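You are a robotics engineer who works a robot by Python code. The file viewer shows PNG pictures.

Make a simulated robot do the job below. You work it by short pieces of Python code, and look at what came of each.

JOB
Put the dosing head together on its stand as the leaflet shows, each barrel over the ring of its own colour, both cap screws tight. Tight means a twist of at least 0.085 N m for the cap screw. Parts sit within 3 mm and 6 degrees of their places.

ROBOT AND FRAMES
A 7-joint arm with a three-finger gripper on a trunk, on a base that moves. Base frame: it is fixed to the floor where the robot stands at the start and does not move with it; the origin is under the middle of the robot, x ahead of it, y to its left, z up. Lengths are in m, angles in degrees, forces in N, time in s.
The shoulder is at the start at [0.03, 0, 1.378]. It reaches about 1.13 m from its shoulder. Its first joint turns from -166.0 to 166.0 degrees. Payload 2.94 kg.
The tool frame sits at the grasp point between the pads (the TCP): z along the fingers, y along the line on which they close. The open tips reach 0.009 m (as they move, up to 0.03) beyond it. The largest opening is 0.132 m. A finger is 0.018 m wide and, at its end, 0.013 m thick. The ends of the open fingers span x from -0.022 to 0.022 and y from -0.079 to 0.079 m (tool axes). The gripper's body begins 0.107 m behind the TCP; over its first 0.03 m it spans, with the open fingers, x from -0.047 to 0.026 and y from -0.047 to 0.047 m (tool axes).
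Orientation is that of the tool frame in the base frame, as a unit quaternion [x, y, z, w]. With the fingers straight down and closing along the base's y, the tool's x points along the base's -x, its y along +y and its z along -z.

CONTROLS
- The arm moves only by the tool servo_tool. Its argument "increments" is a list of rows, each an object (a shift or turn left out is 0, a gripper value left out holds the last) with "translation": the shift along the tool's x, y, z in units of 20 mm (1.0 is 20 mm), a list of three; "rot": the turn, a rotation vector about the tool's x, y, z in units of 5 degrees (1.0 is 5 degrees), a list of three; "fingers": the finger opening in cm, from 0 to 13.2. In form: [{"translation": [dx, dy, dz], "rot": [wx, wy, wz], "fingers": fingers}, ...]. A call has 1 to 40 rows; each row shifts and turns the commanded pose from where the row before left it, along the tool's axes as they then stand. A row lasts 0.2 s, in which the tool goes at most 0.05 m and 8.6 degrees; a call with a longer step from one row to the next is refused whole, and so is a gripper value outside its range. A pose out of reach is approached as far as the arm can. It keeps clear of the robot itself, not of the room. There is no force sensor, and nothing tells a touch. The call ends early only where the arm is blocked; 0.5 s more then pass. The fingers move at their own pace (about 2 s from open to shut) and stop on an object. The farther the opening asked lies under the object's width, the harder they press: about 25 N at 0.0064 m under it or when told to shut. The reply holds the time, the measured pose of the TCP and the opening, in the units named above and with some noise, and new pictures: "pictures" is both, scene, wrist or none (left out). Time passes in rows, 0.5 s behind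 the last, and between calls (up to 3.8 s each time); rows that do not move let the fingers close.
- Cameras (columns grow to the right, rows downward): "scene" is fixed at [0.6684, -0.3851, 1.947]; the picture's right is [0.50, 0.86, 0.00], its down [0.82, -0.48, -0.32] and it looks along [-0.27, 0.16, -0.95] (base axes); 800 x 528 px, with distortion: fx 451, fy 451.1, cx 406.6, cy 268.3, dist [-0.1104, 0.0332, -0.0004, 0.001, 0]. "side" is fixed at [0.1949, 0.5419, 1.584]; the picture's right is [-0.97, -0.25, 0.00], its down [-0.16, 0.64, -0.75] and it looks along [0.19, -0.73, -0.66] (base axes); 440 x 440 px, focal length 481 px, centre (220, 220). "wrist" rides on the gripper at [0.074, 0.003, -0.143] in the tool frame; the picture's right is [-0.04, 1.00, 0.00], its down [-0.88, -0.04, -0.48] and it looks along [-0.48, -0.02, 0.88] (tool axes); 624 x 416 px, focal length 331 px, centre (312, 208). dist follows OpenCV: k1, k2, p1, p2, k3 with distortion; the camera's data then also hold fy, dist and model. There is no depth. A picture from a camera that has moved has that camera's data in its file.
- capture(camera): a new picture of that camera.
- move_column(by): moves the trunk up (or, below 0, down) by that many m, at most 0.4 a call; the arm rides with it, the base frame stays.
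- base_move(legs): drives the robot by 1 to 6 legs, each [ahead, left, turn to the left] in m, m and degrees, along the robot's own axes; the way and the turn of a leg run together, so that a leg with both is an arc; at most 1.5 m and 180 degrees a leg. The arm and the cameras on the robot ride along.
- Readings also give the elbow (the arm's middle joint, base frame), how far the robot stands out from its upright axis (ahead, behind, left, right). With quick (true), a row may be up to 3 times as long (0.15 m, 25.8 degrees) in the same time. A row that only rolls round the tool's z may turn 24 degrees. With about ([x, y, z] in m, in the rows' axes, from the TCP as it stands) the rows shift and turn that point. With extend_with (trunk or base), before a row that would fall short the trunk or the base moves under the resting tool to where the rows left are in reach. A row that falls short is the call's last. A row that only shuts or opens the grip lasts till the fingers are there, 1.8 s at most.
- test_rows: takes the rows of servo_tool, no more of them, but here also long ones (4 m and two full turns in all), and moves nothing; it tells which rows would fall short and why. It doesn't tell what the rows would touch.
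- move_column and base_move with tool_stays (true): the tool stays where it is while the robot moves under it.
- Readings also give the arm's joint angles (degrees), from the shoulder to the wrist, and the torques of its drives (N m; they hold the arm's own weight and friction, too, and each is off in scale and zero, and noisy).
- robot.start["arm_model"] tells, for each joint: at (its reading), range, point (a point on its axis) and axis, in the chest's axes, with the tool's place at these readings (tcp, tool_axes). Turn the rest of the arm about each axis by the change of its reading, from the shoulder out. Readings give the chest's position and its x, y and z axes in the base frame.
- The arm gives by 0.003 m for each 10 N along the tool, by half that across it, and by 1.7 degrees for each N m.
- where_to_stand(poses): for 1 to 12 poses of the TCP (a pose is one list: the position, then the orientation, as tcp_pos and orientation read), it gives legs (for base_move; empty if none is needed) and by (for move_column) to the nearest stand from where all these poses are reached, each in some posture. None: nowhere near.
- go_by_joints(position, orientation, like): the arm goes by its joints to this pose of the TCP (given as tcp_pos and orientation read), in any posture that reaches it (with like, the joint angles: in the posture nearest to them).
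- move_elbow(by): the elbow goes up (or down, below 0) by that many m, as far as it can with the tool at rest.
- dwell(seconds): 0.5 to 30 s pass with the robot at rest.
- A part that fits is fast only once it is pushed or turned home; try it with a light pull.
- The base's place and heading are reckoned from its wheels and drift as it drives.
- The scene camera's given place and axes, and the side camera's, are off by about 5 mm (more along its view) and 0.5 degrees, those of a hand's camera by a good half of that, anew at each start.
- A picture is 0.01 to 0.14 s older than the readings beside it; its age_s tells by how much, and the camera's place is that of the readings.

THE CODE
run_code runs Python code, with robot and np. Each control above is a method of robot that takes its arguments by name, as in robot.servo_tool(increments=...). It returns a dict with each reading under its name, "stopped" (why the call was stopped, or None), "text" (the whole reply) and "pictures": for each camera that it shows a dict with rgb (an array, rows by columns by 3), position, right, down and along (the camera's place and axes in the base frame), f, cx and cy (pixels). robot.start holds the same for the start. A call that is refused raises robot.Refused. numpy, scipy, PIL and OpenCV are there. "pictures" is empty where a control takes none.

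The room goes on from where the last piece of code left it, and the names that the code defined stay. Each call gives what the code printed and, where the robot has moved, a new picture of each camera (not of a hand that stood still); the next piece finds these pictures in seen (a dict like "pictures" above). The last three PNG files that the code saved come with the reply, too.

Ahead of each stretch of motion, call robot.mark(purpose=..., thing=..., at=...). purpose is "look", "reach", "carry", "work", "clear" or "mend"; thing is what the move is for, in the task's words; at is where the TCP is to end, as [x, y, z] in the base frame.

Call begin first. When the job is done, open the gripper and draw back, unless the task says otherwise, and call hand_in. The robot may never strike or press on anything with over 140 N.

Request:
begin()

```text
The code runs in /workdir/runs/start0.
time: 0.0
tcp_pos: [0.1109, -0.3655, 1.1799]
orientation: [0.0, 1.0, 0.001, -0.001]
finger_gap: 0.1321
joint angles: [77.8, -5.8, 33.8, 120.1, 0.0, 31.8, -77.8]
joint torques: [-0.21, -13.75, -15.68, -9.09, 0.07, 0.17, -0.07]
elbow: [0.0574, -0.1165, 1.7763]
trunk travel left (down, up): [-0.441, 0.099]
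robot x, y, heading: [0.001, -0.0005, 0.0]
stands out: [0.27, 0.27, 0.27, 0.454]
chest position: [0.0007, -0.0024, 1.3768]
chest axes: [[1.0, 0.0, -0.001], [0.0, 1.0, 0.0015], [0.001, -0.0015, 1.0]]
at 0 s; pictures: scene, wrist, side
```

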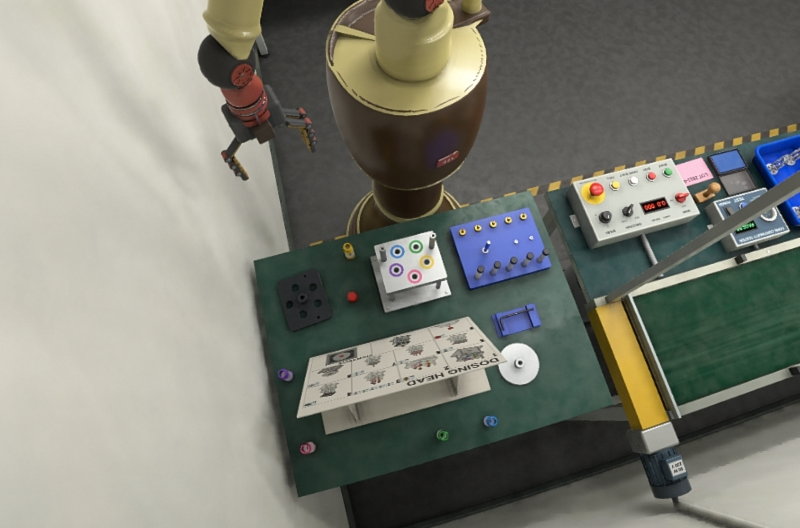

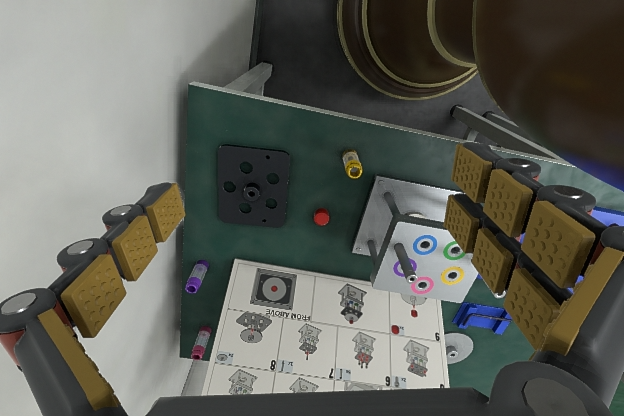

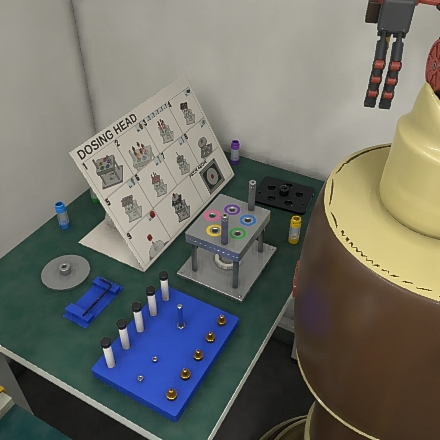

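```python
import numpy as np, cv2, os
from PIL import Image
print(robot.start.keys())
for k,v in robot.start.items():
    if k not in('pictures',): print(k, v)
P=robot.start['pictures']
for c in P:
    print(c,{k:v for k,v in P[c].items() if k!='rgb'})
def crop(img,x0,y0,x1,y1,s,name,rot=0):
    a=img[y0:y1,x0:x1]
    a=cv2.resize(a,None,fx=s,fy=s,interpolation=cv2.INTER_CUBIC)
    if rot: a=np.rot90(a,rot)
    Image.fromarray(np.ascontiguousarray(a)).save(name)
crop(P['side']['rgb'],60,65,250,280,5,'a.png')
crop(P['scene']['rgb'],260,190,580,470,4,'b.png')
crop(P['wrist']['rgb'],190,240,470,416,4,'c.png',2)
print(os.getcwd())
```

```text
dict_keys(['stopped', 'text', 'time', 'tcp_pos', 'orientation', 'finger_gap', 'joint angles', 'joint torques', 'elbow', 'trunk travel left (down, up)', 'robot x, y, heading', 'stands out', 'chest position', 'chest axes', 'pictures', 'arm_model'])
stopped None
text time: 0.0
tcp_pos: [0.1109, -0.3655, 1.1799]
orientation: [0.0, 1.0, 0.001, -0.001]
finger_gap: 0.1321
joint angles: [77.8, -5.8, 33.8, 120.1, 0.0, 31.8, -77.8]
joint torques: [-0.21, -13.75, -15.68, -9.09, 0.07, 0.17, -0.07]
elbow: [0.0574, -0.1165, 1.7763]
trunk travel left (down, up): [-0.441, 0.099]
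robot x, y, heading: [0.001, -0.0005, 0.0]
stands out: [0.27, 0.27, 0.27, 0.454]
chest position: [0.0007, -0.0024, 1.3768]
chest axes: [[1.0, 0.0, -0.001], [0.0, 1.0, 0.0015], [0.001, -0.0015, 1.0]]
time 0.0
tcp_pos [0.1109, -0.3655, 1.1799]
orientation [0.0, 1.0, 0.001, -0.001]
finger_gap 0.1321
joint angles [77.8, -5.8, 33.8, 120.1, 0.0, 31.8, -77.8]
joint torques [-0.21, -13.75, -15.68, -9.09, 0.07, 0.17, -0.07]
elbow [0.0574, -0.1165, 1.7763]
trunk travel left (down, up) [-0.441, 0.099]
robot x, y, heading [0.001, -0.0005, 0.0]
stands out [0.27, 0.27, 0.27, 0.454]
chest position [0.0007, -0.0024, 1.3768]
chest axes [[1.0, 0.0, -0.001], [0.0, 1.0, 0.0015], [0.001, -0.0015, 1.0]]
arm_model {'at': [77.78, -5.83, 33.83, 120.14, -0.02, 31.84, -77.76], 'range': [[-164.0, 164.0], [-84.0, 118.0], [-26.0, 95.0], [2.0, 147.0], [-164.0, 164.0], [-115.0, 115.0], [-172.0, 172.0]], 'point': [[0.0288, 0.0018, -0.1769], [0.0286, 0.002, 0.0011], [0.0235, 0.0246, 0.2235], [0.0533, -0.1136, 0.4016], [0.0757, -0.2164, 0.3116], [0.1073, -0.3616, 0.0734], [0.1074, -0.3617, 0.0034]], 'axis': [[0.001, -0.0015, -1.0], [0.9773, 0.2117, 0.0007], [0.9773, 0.2117, 0.0007], [0.9773, 0.2117, 0.0007], [0.1126, -0.5171, -0.8485], [0.9773, 0.212, 0.0005], [0.0009, -0.0019, -1.0]], 'slides': [False, False, False, False, False, False, False], 'tcp': [0.1076, -0.3621, -0.1946], 'tool_axes': [[-1.0, 0.0, -0.0009], [0.0, 1.0, -0.0019], [0.0009, -0.0019, -1.0]]}
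scene {'position': array([ 0.6684, -0.3851,  1.947 ]), 'right': array([0.5037, 0.8639, 0.    ]), 'down': array([ 0.8195, -0.4778, -0.3164]), 'along': array([-0.2733,  0.1593, -0.9486]), 'f': 451.0, 'cx': 406.6, 'cy': 268.3, 'fy': 451.1, 'dist': array([-0.1104,  0.0332, -0.0004,  0.001 ,  0.    ]), 'model': 'radial', 'age_s': 0.113}
wrist {'position': array([ 0.0351, -0.363 ,  1.3224]), 'right': array([4.320e-02, 9.991e-01, 9.000e-04]), 'down': array([ 0.8788, -0.0385,  0.4757]), 'along': array([ 0.4753, -0.0197, -0.8797]), 'f': 331.4, 'cx': 312.0, 'cy': 208.0, 'age_s': 0.034}
side {'position': array([0.1949, 0.5419, 1.584 ]), 'right': array([-0.9693, -0.2459,  0.    ]), 'down': array([-0.1618,  0.6378, -0.753 ]), 'along': array([ 0.1852, -0.7299, -0.6581]), 'f': 480.6, 'cx': 220.0, 'cy': 220.0, 'age_s': 0.084}
/workdir/runs/start0
at 0 s; pictures: a.png, b.png, c.png
```

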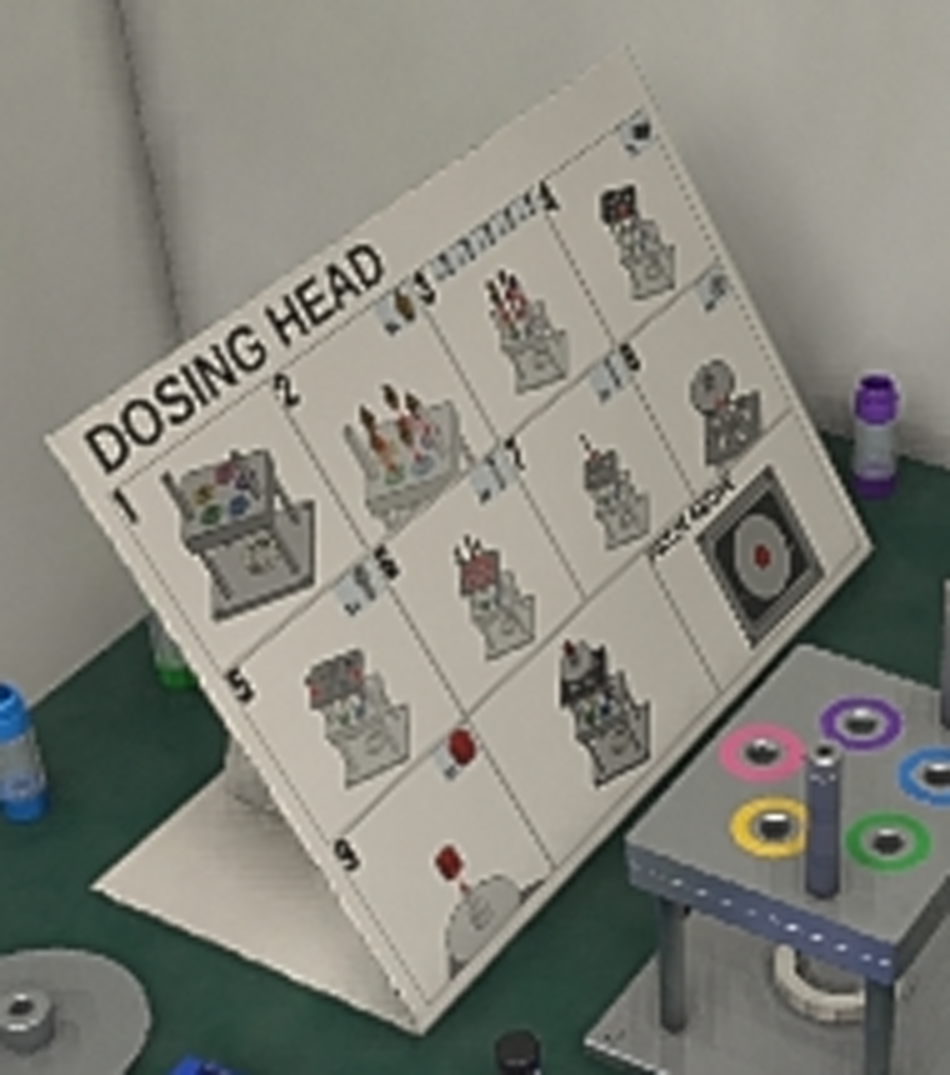

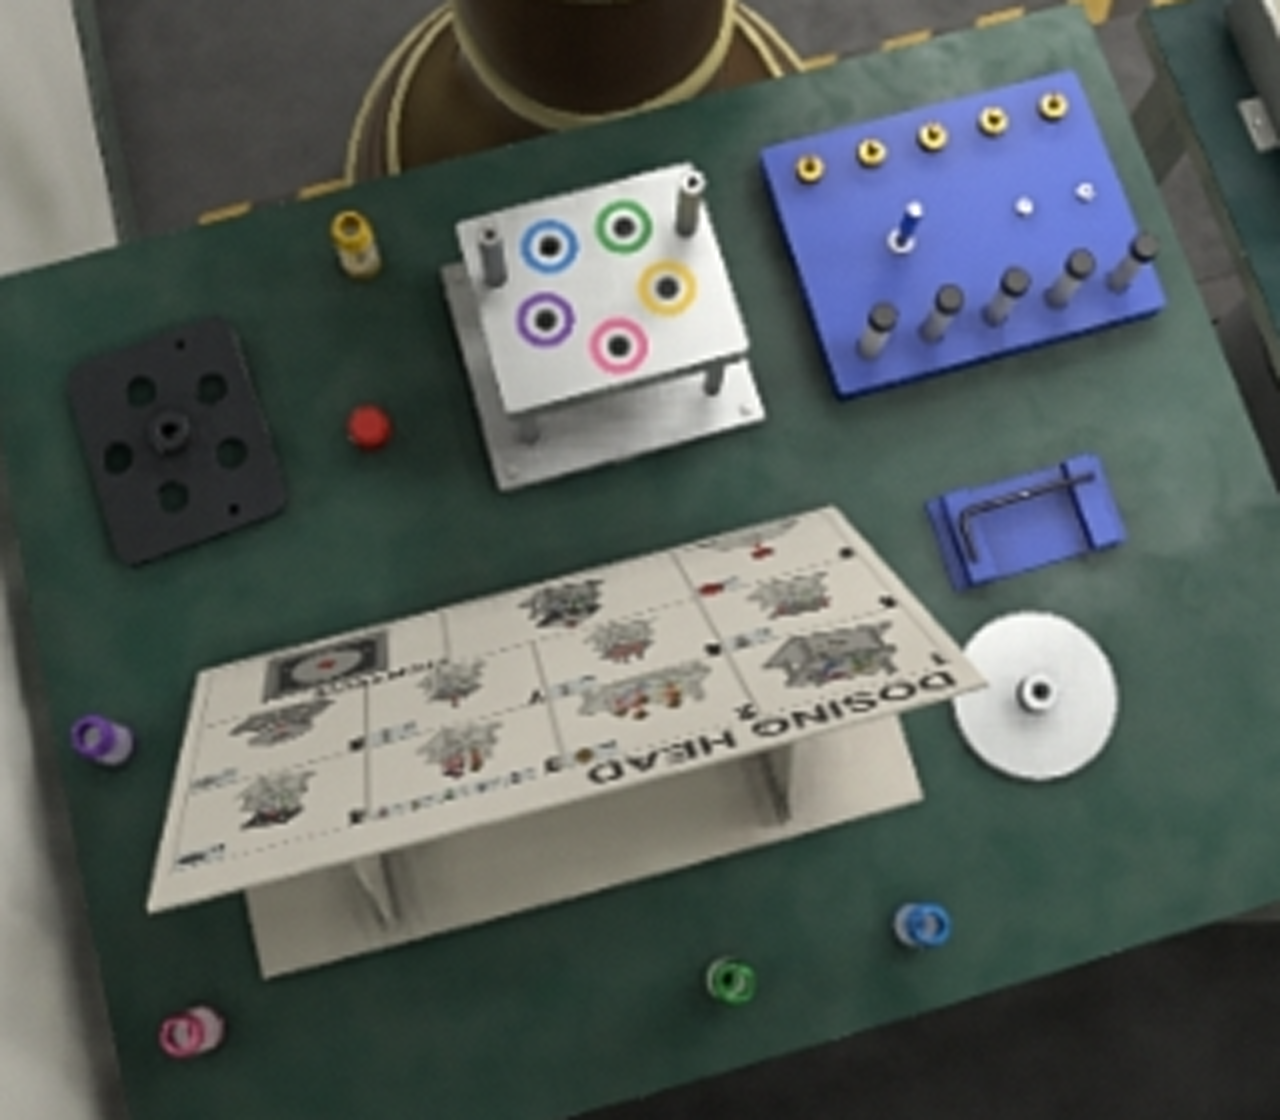

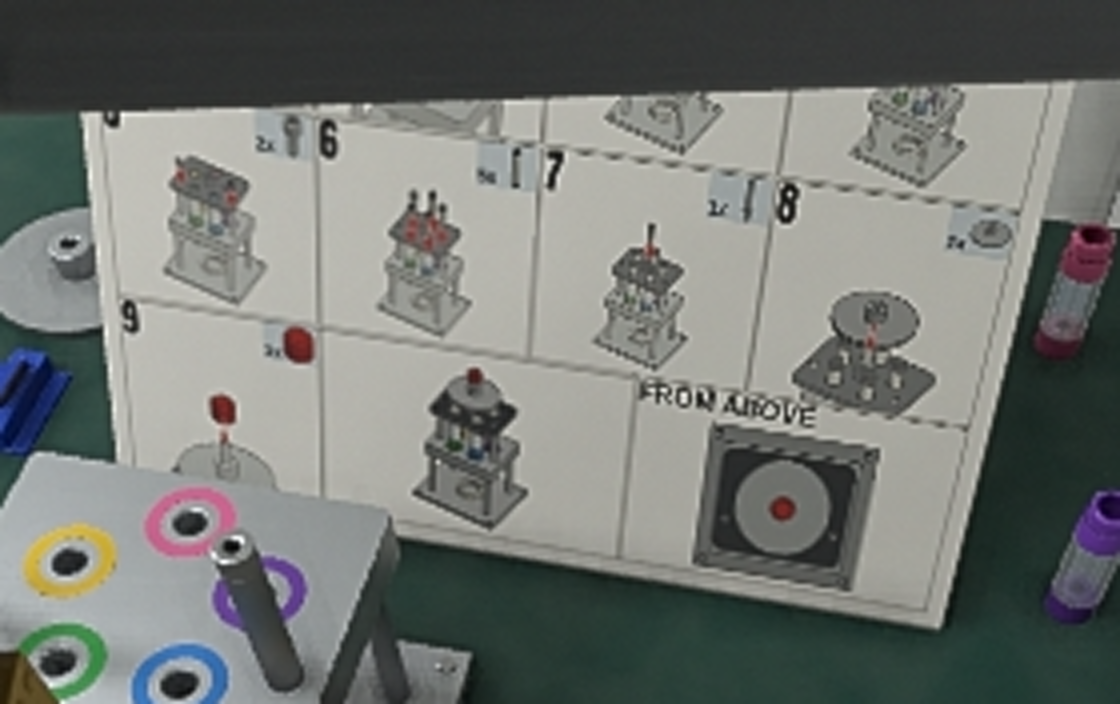

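```python
import time
from scipy.spatial.transform import Rotation as Rot
from scipy.optimize import least_squares
def cap(c):
    r=robot.capture(camera=c)
    return r
r=cap('scene'); print(r.keys()); print(r['text'])
def avg(c,n=8):
    L=[]
    for i in range(n):
        r=robot.capture(camera=c); p=r['pictures'][c]; L.append(p['rgb'].astype(np.float32))
    p=dict(p); p['rgb']=np.clip(np.mean(L,0)+.5,0,255).astype(np.uint8); p['f32']=np.mean(L,0); p['std']=np.std(L,0).mean()
    p['r']={k:v for k,v in r.items() if k!='pictures'}
    return p
t=time.time()
S0=avg('scene');D0=avg('side');W0=avg('wrist')
print(time.time()-t,S0['std'],D0['std'],W0['std'],W0['r'])
crop(D0['rgb'],60,65,250,280,5,'a.png')
crop(D0['rgb'],30,170,320,430,4,'b.png')
crop(W0['rgb'],170,120,530,400,4,'c.png')
```

```text
dict_keys(['stopped', 'text', 'taken', 'pictures'])
taken
9.114636659622192 0.7056986 0.69082934 3.000707 {'stopped': None, 'text': 'taken', 'taken': ''}
at 0 s; pictures: a.png, b.png, c.png
```

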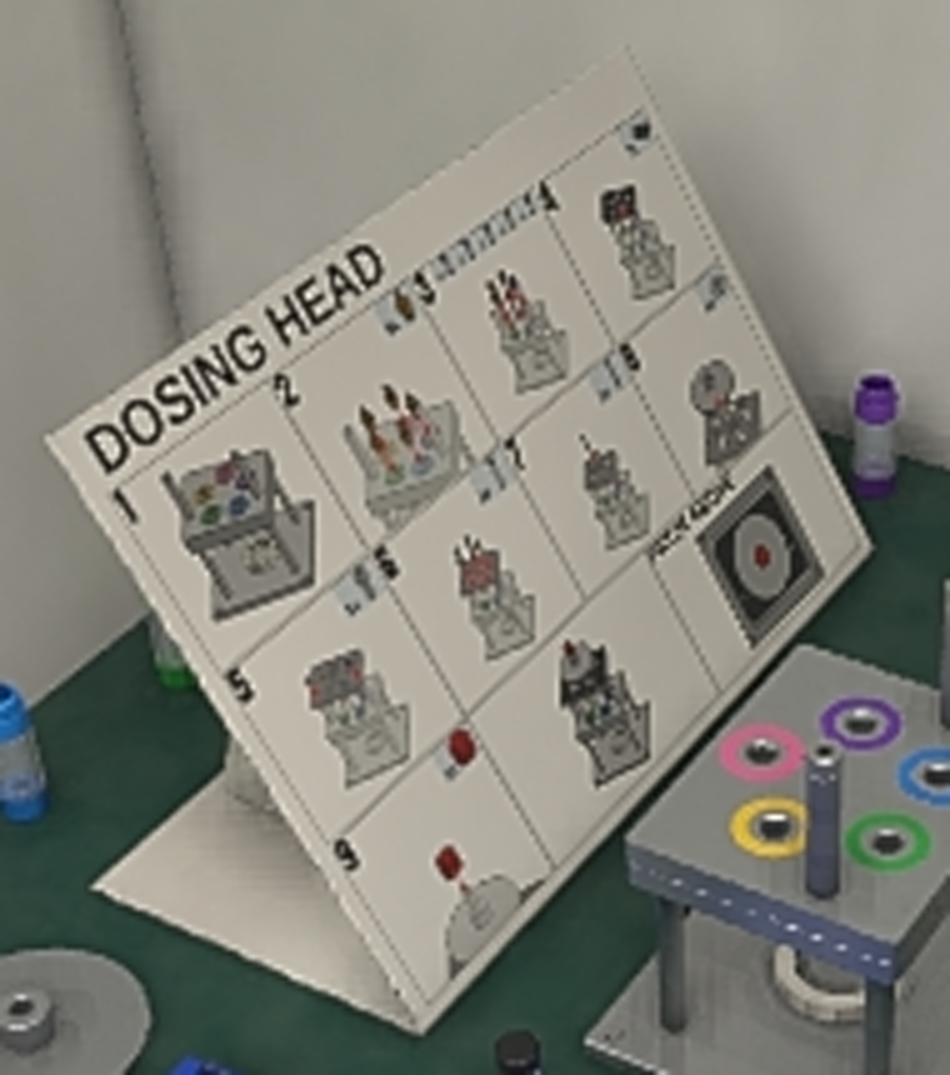

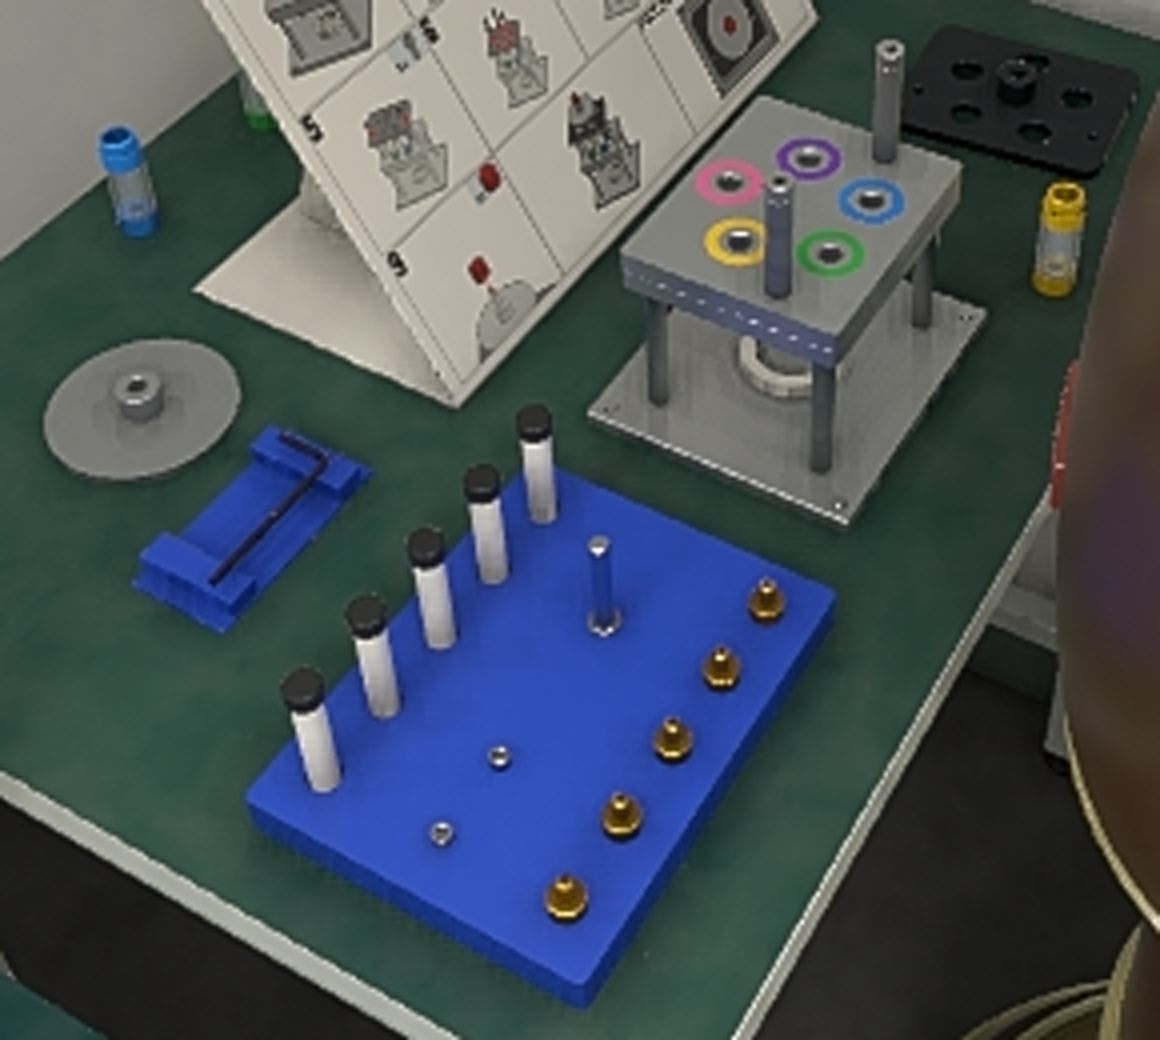

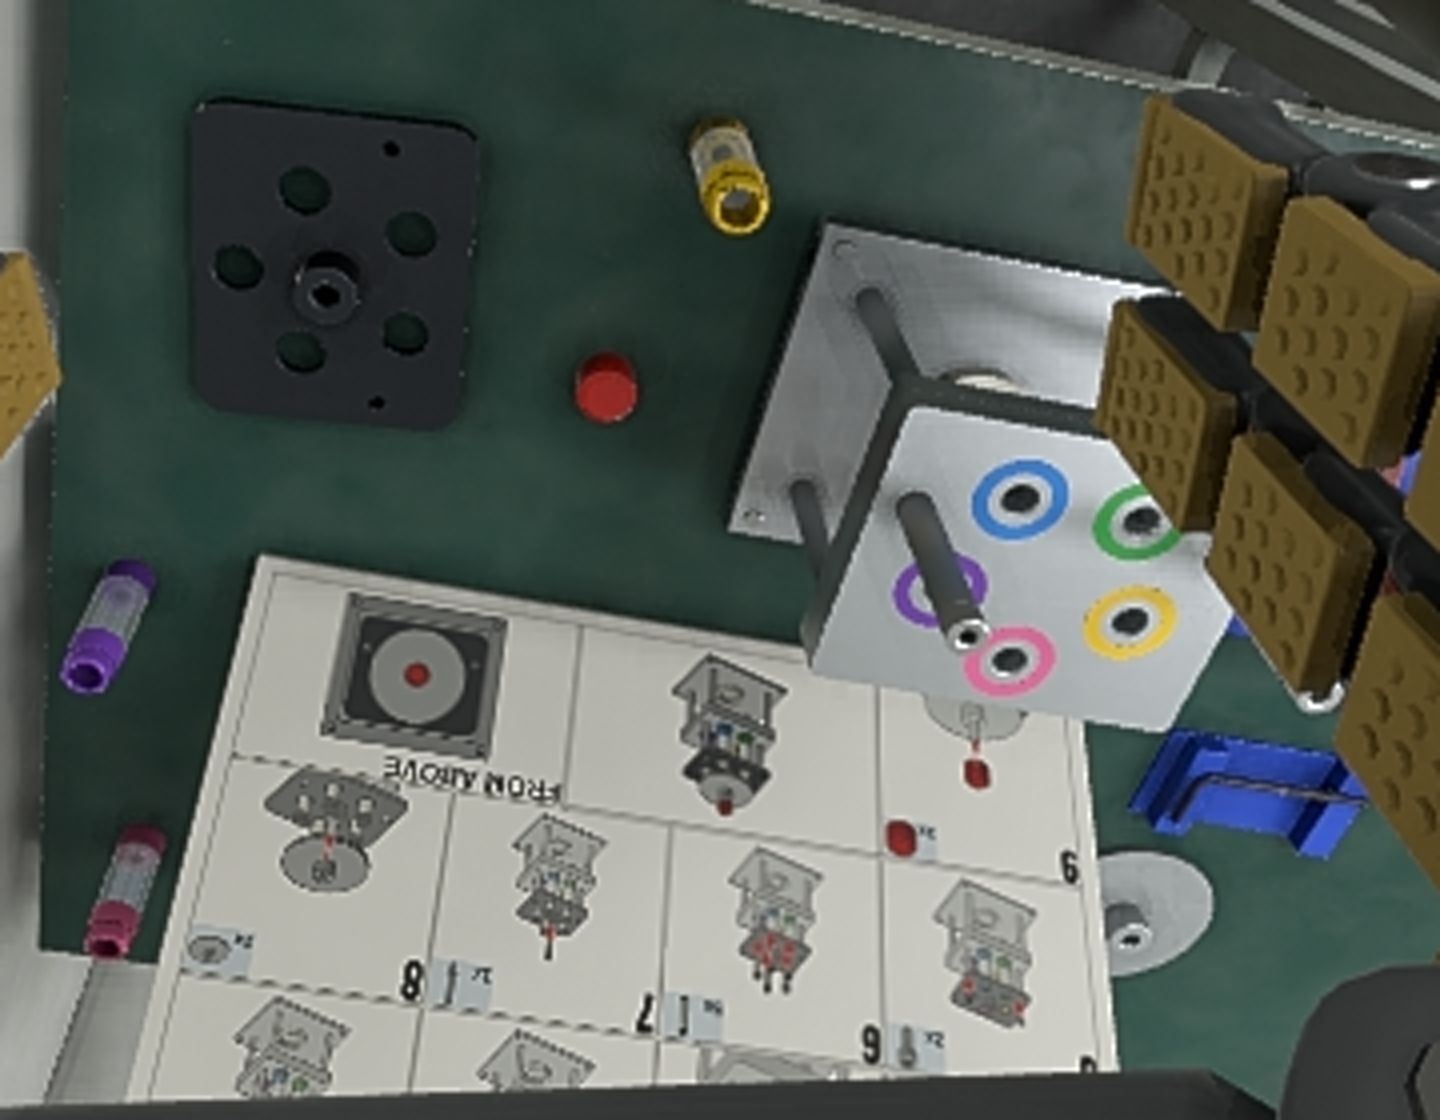

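```python
def camR(p): return np.array([p['right'],p['down'],p['along']]).T
def ortho(M):
    u,s,vt=np.linalg.svd(M); return u@vt
class Cam:
    def __init__(s,p,pos=None,R=None):
        s.pos=np.array(p['position'],float) if pos is None else np.array(pos); s.R=ortho(camR(p)) if R is None else R
        s.f=p['f']; s.fy=p.get('fy',p['f']); s.cx=p['cx']; s.cy=p['cy']; s.dist=np.array(p['dist']) if 'dist' in p else None
        s.p={k:v for k,v in p.items() if k not in('rgb','f32')}; s.rgb=p.get('rgb')
    def adj(s,d):
        c=Cam(s.p,s.pos+d[:3],Rot.from_rotvec(d[3:6]).as_matrix()@s.R); c.rgb=s.rgb; return c
    def proj(s,X):
        X=np.array(X,float); q=(X-s.pos)@s.R; x=q[...,0]/q[...,2]; y=q[...,1]/q[...,2]
        if s.dist is not None:
            k1,k2,p1,p2,k3=s.dist; r2=x*x+y*y; a=1+k1*r2+k2*r2**2+k3*r2**3
            x,y=x*a+2*p1*x*y+p2*(r2+2*x*x), y*a+p1*(r2+2*y*y)+2*p2*x*y
        return np.stack([s.f*x+s.cx,s.fy*y+s.cy],-1)
    def ray(s,uv):
        uv=np.array(uv,float); x=(uv[...,0]-s.cx)/s.f; y=(uv[...,1]-s.cy)/s.fy
        if s.dist is not None:
            k1,k2,p1,p2,k3=s.dist; x0,y0=x,y
            for i in range(20):
                r2=x*x+y*y; a=1+k1*r2+k2*r2**2+k3*r2**3
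                x,y=(x0-(2*p1*x*y+p2*(r2+2*x*x)))/a,(y0-(p1*(r2+2*y*y)+2*p2*x*y))/a
        d=np.stack([x,y,np.ones_like(x)],-1)@s.R.T
        return d/np.linalg.norm(d,axis=-1,keepdims=True)
    def onz(s,uv,z):
        d=s.ray(uv); t=(z-s.pos[2])/d[...,2]; return s.pos+d*t[...,None]
def tri(cams,uvs):
    A=np.zeros((3,3));b=np.zeros(3)
    for c,uv in zip(cams,uvs):
        d=c.ray(uv);M=np.eye(3)-np.outer(d,d);A+=M;b+=M@c.pos
    return np.linalg.solve(A,b)
cS,cD,cW0=Cam(S0),Cam(D0),Cam(W0)
def cv(d,x0,y0,s): return {k:np.array([x0+v[0]/s,y0+v[1]/s]) for k,v in d.items()}
oS=cv(dict(hb=(549,246),hg=(623,227),hy=(667,288),hk=(619,346),hp=(545,319),pA=(489,235),pB=(693,182),
 n0=(809,166),n1=(872,151),n2=(933,135),n3=(993,119),n4=(1054,103),l0=(882,316),l1=(949,298),l2=(1014,280),l3=(1079,263),l4=(1144,246),
 rod=(914,210),s0=(1024,206),s1=(1086,191),By=(351,229),knob=(369,428),hub=(169,430),disc=(1040,691),Bp=(94,738),Bk=(184,1035),Bg=(733,983),Bb=(929,926),
 base1=(765,416),base2=(502,489),base3=(443,267),tray1=(1076,71),tray2=(762,150),tray4=(1167,303),lf1=(832,506),lf2=(199,672),lf3=(150,910),lf4=(988,685),lf5=(923,798),tab1=(1083,5)),260,190,4)
oD=cv(dict(hb=(871,201),hg=(830,254),hy=(739,241),hk=(729,183),hp=(808,159),pA=(890,49),pB=(779,182),
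 n0=(767,584),n1=(722,651),n2=(673,721),n3=(621,798),n4=(566,880),l0=(534,416),l1=(483,476),l2=(426,540),l3=(366,608),l4=(302,683),
 rod=(599,545),s0=(499,755),s1=(441,832),By=(1066,193),hub=(1018,70),disc=(137,387),Bb=(117,135),base1=(587,412),base3=(987,313),tray1=(583,985),tray2=(836,595),tray4=(247,797),lf1=(457,405),lf2=(818,17),lf5=(194,290)),30,170,4)
oD.update(cv(dict(Bp=(876,383),lf3=(628,46),lf4=(46,437)),60,65,5))
oW=cv(dict(hb=(1020,499),hg=(1142,520),hy=(1129,622),hk=(1009,660),pA=(967,635),By=(739,208),knob=(607,394),hub=(326,294),disc=(1131,939),Bp=(86,676),Bk=(106,946),base2=(728,529),base3=(826,224),lf2=(260,556)),170,120,4)
obs=[oS,oD,oW]; cams=[cS,cD,cW0]
names=[k for k in oS if sum(k in o for o in obs)>=2]
X0=np.array([tri([c for c,o in zip(cams,obs) if k in o],[o[k] for o in obs if k in o]) for k in names])
def res(v):
    cs=[c.adj(v[6*i:6*i+6]) for i,c in enumerate(cams)]; X=v[18:].reshape(-1,3); r=[]
    for c,o in zip(cs,obs):
        for j,k in enumerate(names):
            if k in o: r+=list((c.proj(X[j])-o[k])/0.4)
    for i,sc in enumerate([1,1,.6]):
        r+=list(v[6*i:6*i+3]/(.004*sc))+list(v[6*i+3:6*i+6]/(np.radians(.35)*sc))
    return np.array(r)
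sol=least_squares(res,np.r_[np.zeros(18),X0.ravel()],loss='soft_l1')
print(sol.cost,np.round(sol.x[:18].reshape(3,6)*[1e3,1e3,1e3,57.3,57.3,57.3],2))
cS1,cD1,cW1=[c.adj(sol.x[6*i:6*i+6]) for i,c in enumerate(cams)]
XX={k:x for k,x in zip(names,sol.x[18:].reshape(-1,3))}
np.set_printoptions(precision=4,suppress=True,linewidth=160)
for k in names: print(k,XX[k],[np.round(c.proj(XX[k])-o[k],1) for c,o in zip([cS1,cD1,cW1],obs) if k in o])
```

```text
18.24278273122815 [[-1.36  1.83  6.59 -0.19  0.22  0.08]
 [-4.42 -1.33  1.08 -0.22  0.06 -0.11]
 [ 1.99 -0.14 -2.16  0.14  0.11 -0.24]]
hb [ 0.318  -0.2118  0.9246] [array([0.2, 0.2]), array([ 0.2, -0.1]), array([-0., -0.])]
hg [ 0.3298 -0.1663  0.9245] [array([0.3, 0. ]), array([0.2, 0. ]), array([-0.1,  0.1])]
hy [ 0.3771 -0.1639  0.9248] [array([0.1, 0. ]), array([0.2, 0. ]), array([-0. ,  0.1])]
hk [ 0.394  -0.2074  0.9244] [array([0.1, 0. ]), array([ 0.1, -0. ]), array([-0.,  0.])]
hp [ 0.3575 -0.2372  0.9246] [array([0.3, 0.2]), array([ 0.3, -0.1])]
pA [ 0.3188 -0.2498  0.9957] [array([0.2, 0. ]), array([ 0.2, -0. ]), array([-0.,  0.])]
pB [ 0.3493 -0.133   0.9959] [array([0.1, 0.1]), array([ 0.1, -0. ])]
n0 [ 0.3265 -0.0194  0.8408] [array([-0.1, -0.1]), array([-0.1,  0. ])]
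n1 [0.3379 0.023  0.8404] [array([-0.3, -0.2]), array([-0.3,  0. ])]
n2 [0.3492 0.0653 0.8409] [array([-0.2, -0.1]), array([-0.2,  0. ])]
n3 [0.3602 0.1078 0.8404] [array([-0.1, -0. ]), array([-0.,  0.])]
n4 [0.3711 0.1507 0.8408] [array([-0.2, -0.1]), array([-0.1,  0. ])]
l0 [ 0.4511 -0.0511  0.8926] [array([0.1, 0.1]), array([ 0.1, -0. ])]
l1 [ 0.462  -0.0087  0.8929] [array([-0.1, -0.1]), array([-0.1,  0. ])]
l2 [0.4734 0.0337 0.8931] [array([0.2, 0.1]), array([ 0.1, -0. ])]
l3 [0.4849 0.0759 0.8932] [array([0.2, 0.1]), array([ 0.1, -0. ])]
l4 [0.4962 0.1188 0.8927] [array([0.1, 0. ]), array([ 0.1, -0. ])]
rod [0.3994 0.009  0.8823] [array([0.1, 0. ]), array([ 0., -0.])]
s0 [0.4218 0.0945 0.8303] [array([0.2, 0.1]), array([ 0.2, -0. ])]
s1 [0.4334 0.137  0.8304] [array([-0.1, -0. ]), array([-0.,  0.])]
By [ 0.223  -0.3079  0.8694] [array([-0.3, -0.2]), array([-0.2,  0.1]), array([0., 0.])]
knob [ 0.3308 -0.3583  0.8146] [array([ 0.1, -0.1]), array([-0.1,  0. ])]
hub [ 0.2702 -0.4725  0.8276] [array([ 0. , -0.1]), array([0.1, 0.2]), array([-0.1,  0.1])]
disc [ 0.6933 -0.0774  0.8231] [array([ 0.1, -0.3]), array([-0. ,  0.1]), array([-0.3,  0.1])]
Bp [ 0.432  -0.5943  0.8694] [array([-0.6, -0.1]), array([-0.5, -0. ]), array([ 0.1, -0. ])]
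Bk [ 0.6098 -0.623   0.8698] [array([-0.3,  0.1]), array([0.3, 0. ])]
Bb [ 0.7719 -0.222   0.8702] [array([-0., -0.]), array([-0.,  0.])]
base1 [ 0.4542 -0.13    0.8121] [array([0.2, 0.1]), array([ 0.2, -0. ])]
base2 [ 0.4092 -0.3035  0.8108] [array([-0.1,  0.1]), array([ 0.1, -0. ])]
base3 [ 0.2563 -0.2636  0.809 ] [array([-0.2,  0.6]), array([-0.1, -0.2]), array([ 0.4, -0.3])]
tray1 [0.3536 0.1852 0.825 ] [array([-0.6, -0.2]), array([-0.3,  0. ])]
tray2 [ 0.2953 -0.0348  0.8229] [array([0., 0.]), array([ 0., -0.])]
tray4 [0.5251 0.1394 0.8253] [array([-0.4, -0.2]), array([-0.3,  0. ])]
lf1 [ 0.5269 -0.1227  0.8061] [array([0.4, 0.2]), array([ 0.4, -0. ])]
lf2 [ 0.4161 -0.5272  0.8074] [array([ 0.4, -0. ]), array([-0. , -0.1]), array([-0.2, -0.1])]
lf3 [ 0.5609 -0.5681  1.0639] [array([-0.3, -0.2]), array([-0.9,  0.1])]
lf4 [ 0.6724 -0.164   1.0655] [array([0., 0.]), array([ 0., -0.])]
lf5 [ 0.7117 -0.1732  0.8033] [array([0., 0.]), array([ 0., -0.])]
at 0 s; pictures: none, as the robot has not moved
```

```python
crop(W0['rgb'],420,120,624,416,4,'a.png')
crop(W0['rgb'],0,160,210,416,4,'b.png')
a=cv2.resize(S0['rgb'][40:200,195:335],None,fx=6,fy=6,interpolation=cv2.INTER_CUBIC)
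b=cv2.resize(D0['rgb'][0:120,345:440],None,fx=8,fy=8,interpolation=cv2.INTER_CUBIC)
Image.fromarray(np.hstack([a,b])).save('c.png')
r0=robot.start
def pose(r): return np.array(r['tcp_pos'],float),Rot.from_quat(r['orientation']).as_matrix()
p,R=pose(r0)
print(R.T@(cW0.pos-p)); print(R.T@cW0.R)
print(R.T@(r0['pictures']['wrist']['position']-p)); print(R.T@camR(r0['pictures']['wrist']))
```

```text
[ 0.0761  0.0028 -0.1423]
[[-0.0432 -0.8778 -0.477 ]
 [ 0.9991 -0.0375 -0.0215]
 [ 0.001  -0.4775  0.8786]]
[ 0.0761  0.0028 -0.1423]
[[-0.0432 -0.8778 -0.4771]
 [ 0.9991 -0.0375 -0.0215]
 [ 0.001  -0.4775  0.8787]]
at 0 s; pictures: a.png, b.png, c.png
```

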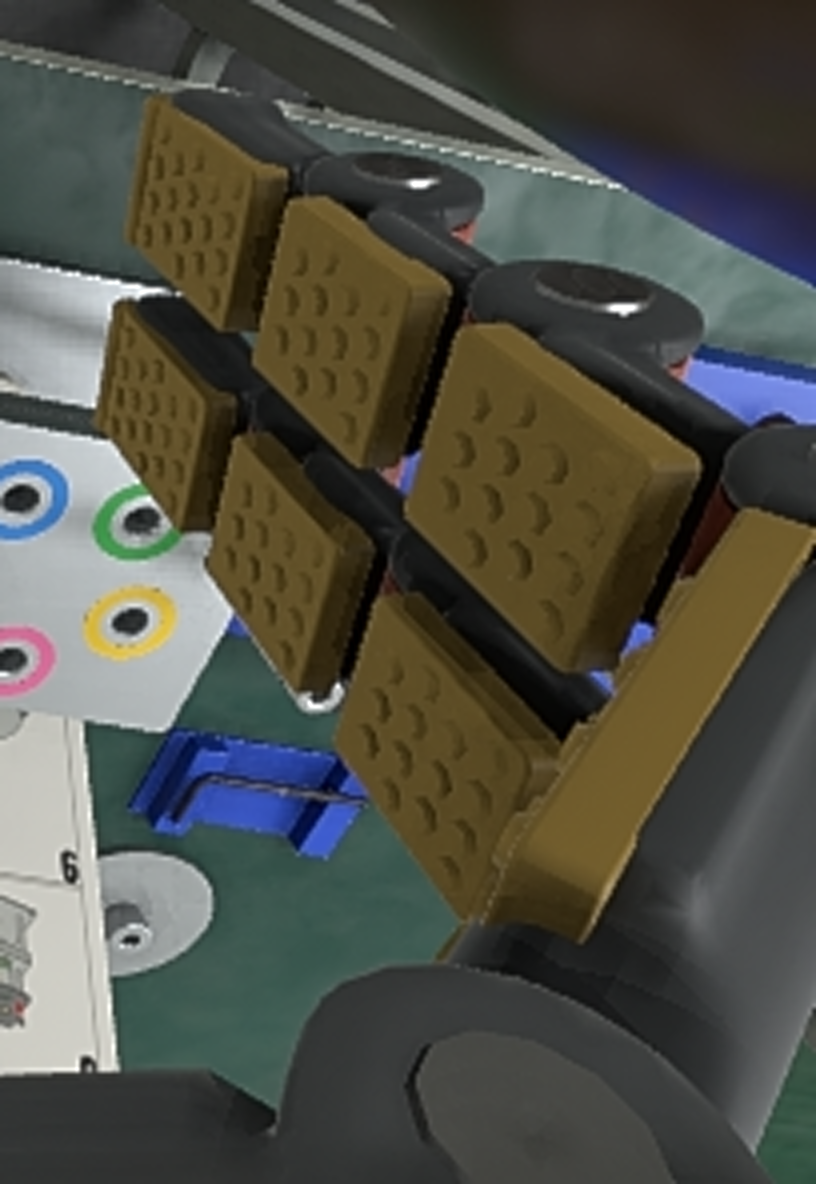

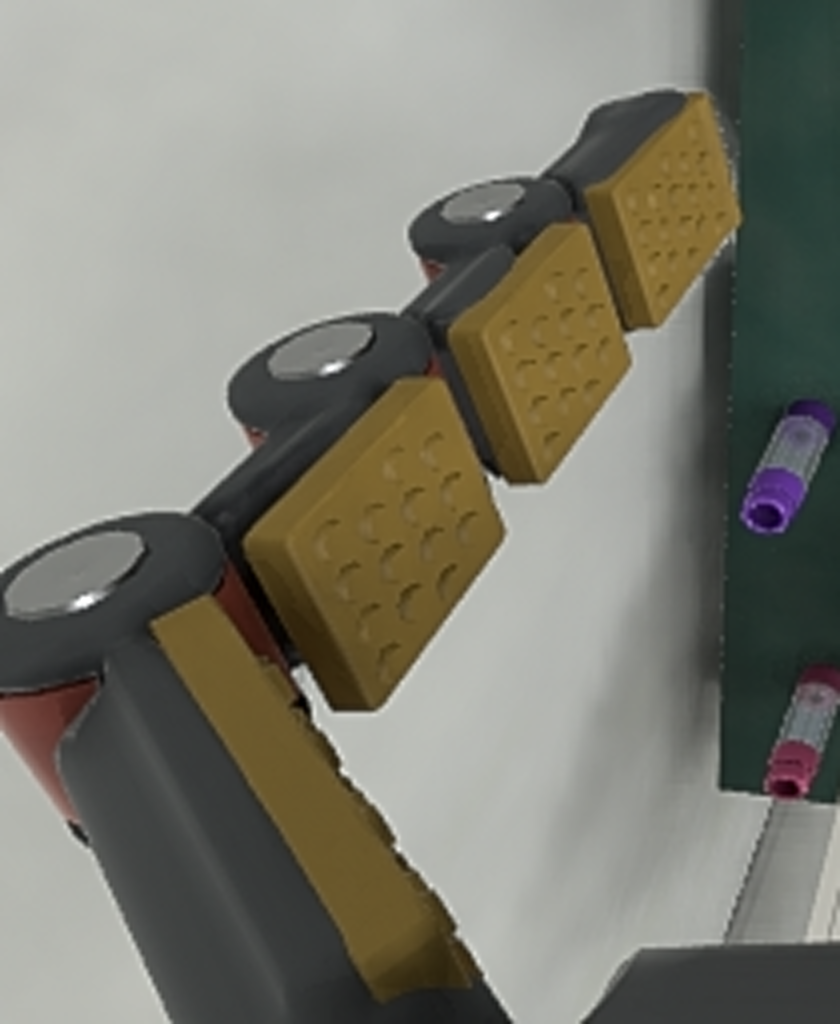

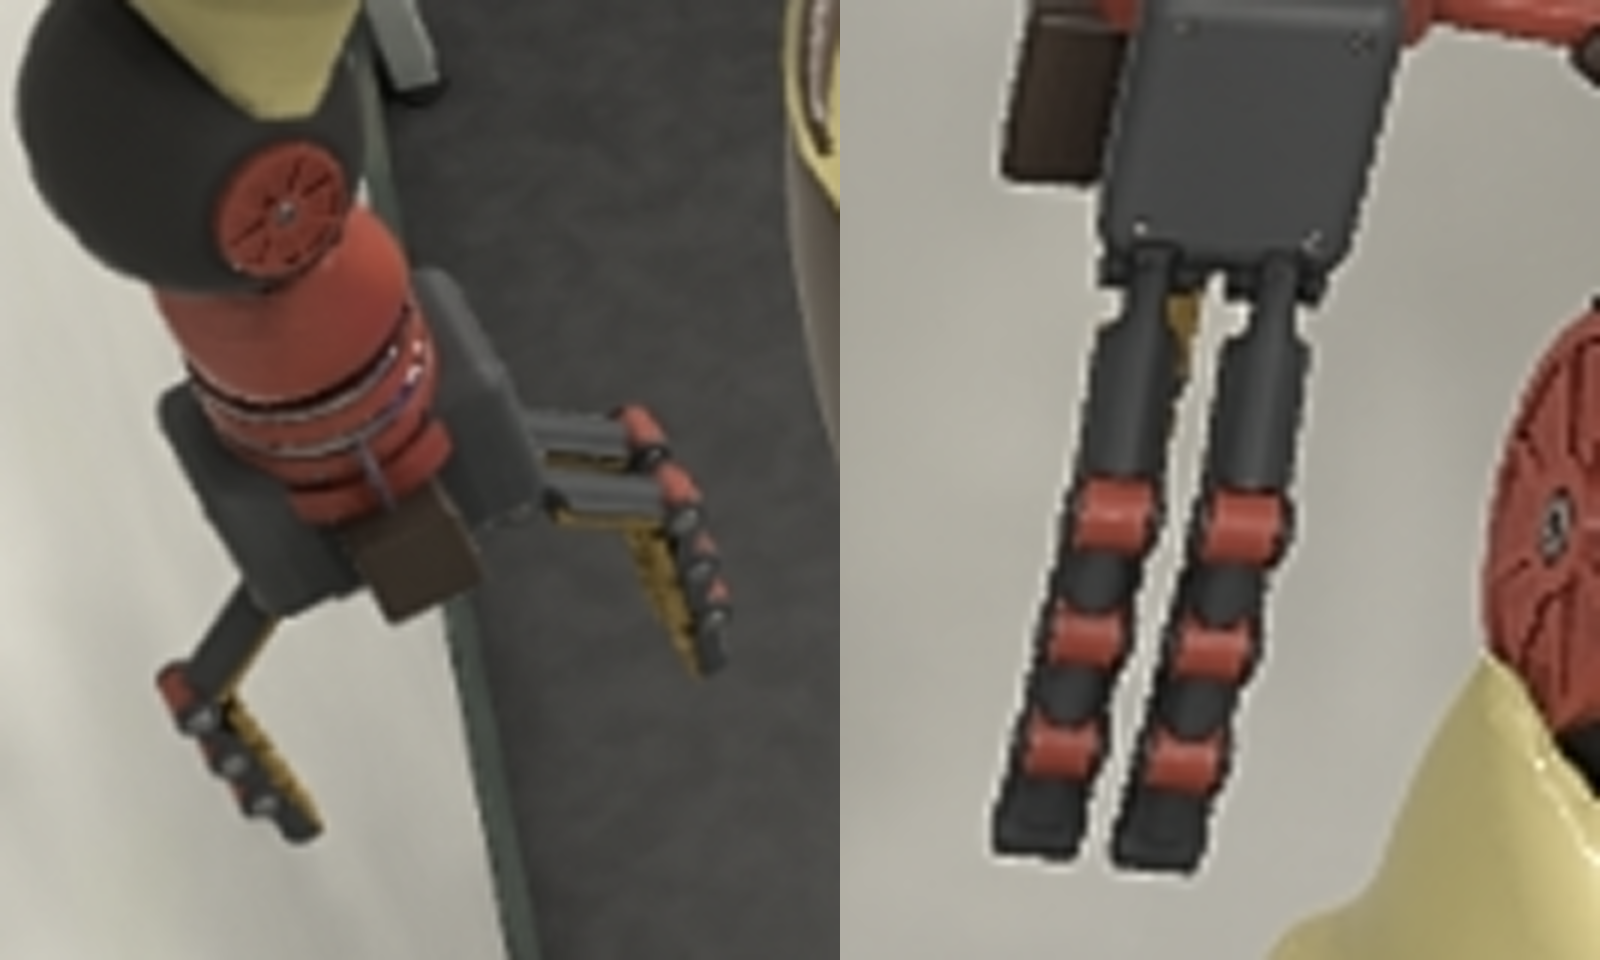

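```python
p,R=pose(r0)
Rc=ortho(R.T@cW0.R); pc=np.array([0.074,0.003,-0.143])
cT=Cam(W0,pc,Rc)
def ony(c,uv,y):
    d=c.ray(uv); return c.pos+d*(y-c.pos[1])/d[1]
for n,uv in dict(f1tipA=(148,97),f1tipB=(127,240),f1bA=(252,170),f1bB=(218,328),f2tipA=(115,302),f2tipB=(95,425),f2bA=(215,405),f2bB=(180,530),m1A=(290,205),m1B=(252,355),m1C=(410,290),m1D=(360,465),p1A=(460,330),p1B=(403,512),p1C=(650,460),p1D=(562,670)).items():
    print(n,ony(cT,(420+uv[0]/4,120+uv[1]/4),0.066))
for n,uv in dict(tA=(708,95),tB=(742,220),bA=(610,190),bB=(655,325),mA=(585,230),mB=(632,360),mC=(470,330),mD=(540,482),pA=(440,380),pB=(507,530),pC=(280,545),pD=(378,708)).items():
    print(n,ony(cT,(uv[0]/4,160+uv[1]/4),-0.066))
def Rdown(yaw):  # yaw=0: tool x=-X, y=+Y ; positive = ccw seen from above
    return Rot.from_euler('z',yaw,degrees=True).as_matrix()@np.diag([-1.,1,-1])
def P7(p,R): return list(map(float,p))+list(map(float,Rot.from_matrix(R).as_quat()))
tg={'n0':XX['n0']+[0,0,.02],'n4':XX['n4']+[0,0,.02],'Bb':XX['Bb']+[0,0,.02],'Bk':XX['Bk']+[0,0,.02],'By':XX['By']+[0,0,.02],'hub':XX['hub']+[0,0,.02],'top':np.array([.355,-.197,1.2]),'hb':XX['hb']+[0,0,.03]}
for k,v in tg.items():
    print(k,robot.where_to_stand(poses=[P7(v,Rdown(-15))])['text'])
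print(cS1.onz(oS['Bg'],.8697))
```

```text
f1tipA [0.0253 0.066  0.0017]
f1tipB [0.0082 0.066  0.0007]
f1bA [ 0.0262  0.066  -0.0238]
f1bB [ 0.0092  0.066  -0.0238]
f2tipA [-0.0002  0.066   0.0011]
f2tipB [-0.0175  0.066   0.0008]
f2bA [ 0.0017  0.066  -0.0264]
f2bB [-0.0151  0.066  -0.0249]
m1A [ 0.0258  0.066  -0.0315]
m1B [ 0.0101  0.066  -0.031 ]
m1C [ 0.0265  0.066  -0.0506]
m1D [ 0.0104  0.066  -0.0507]
p1A [ 0.0265  0.066  -0.0572]
p1B [ 0.0103  0.066  -0.0572]
p1C [ 0.0275  0.066  -0.0761]
p1D [ 0.0109  0.066  -0.076 ]
tA [ 0.0099 -0.066   0.005 ]
tB [-0.0079 -0.066   0.0054]
bA [ 0.0115 -0.066  -0.0223]
bB [-0.0058 -0.066  -0.0217]
mA [ 0.0105 -0.066  -0.0288]
mB [-0.0059 -0.066  -0.028 ]
mC [ 0.0127 -0.066  -0.0496]
mD [-0.0051 -0.066  -0.0482]
pA [ 0.0116 -0.066  -0.0551]
pB [-0.0052 -0.066  -0.0545]
pC [ 0.0124 -0.066  -0.0749]
pD [-0.0048 -0.066  -0.074 ]
n0 legs: []
by: 0.0
n4 legs: []
by: 0.0
Bb legs: [[0.075, -0.075, 0.0]]
by: -0.1
Bk legs: [[0.075, -0.225, 0.0]]
by: 0.0
By legs: []
by: 0.0
hub legs: []
by: 0.0
top legs: []
by: 0.0
hb legs: []
by: 0.0
[ 0.7412 -0.3357  0.8697]
at 0 s; pictures: scene, wrist, side
```

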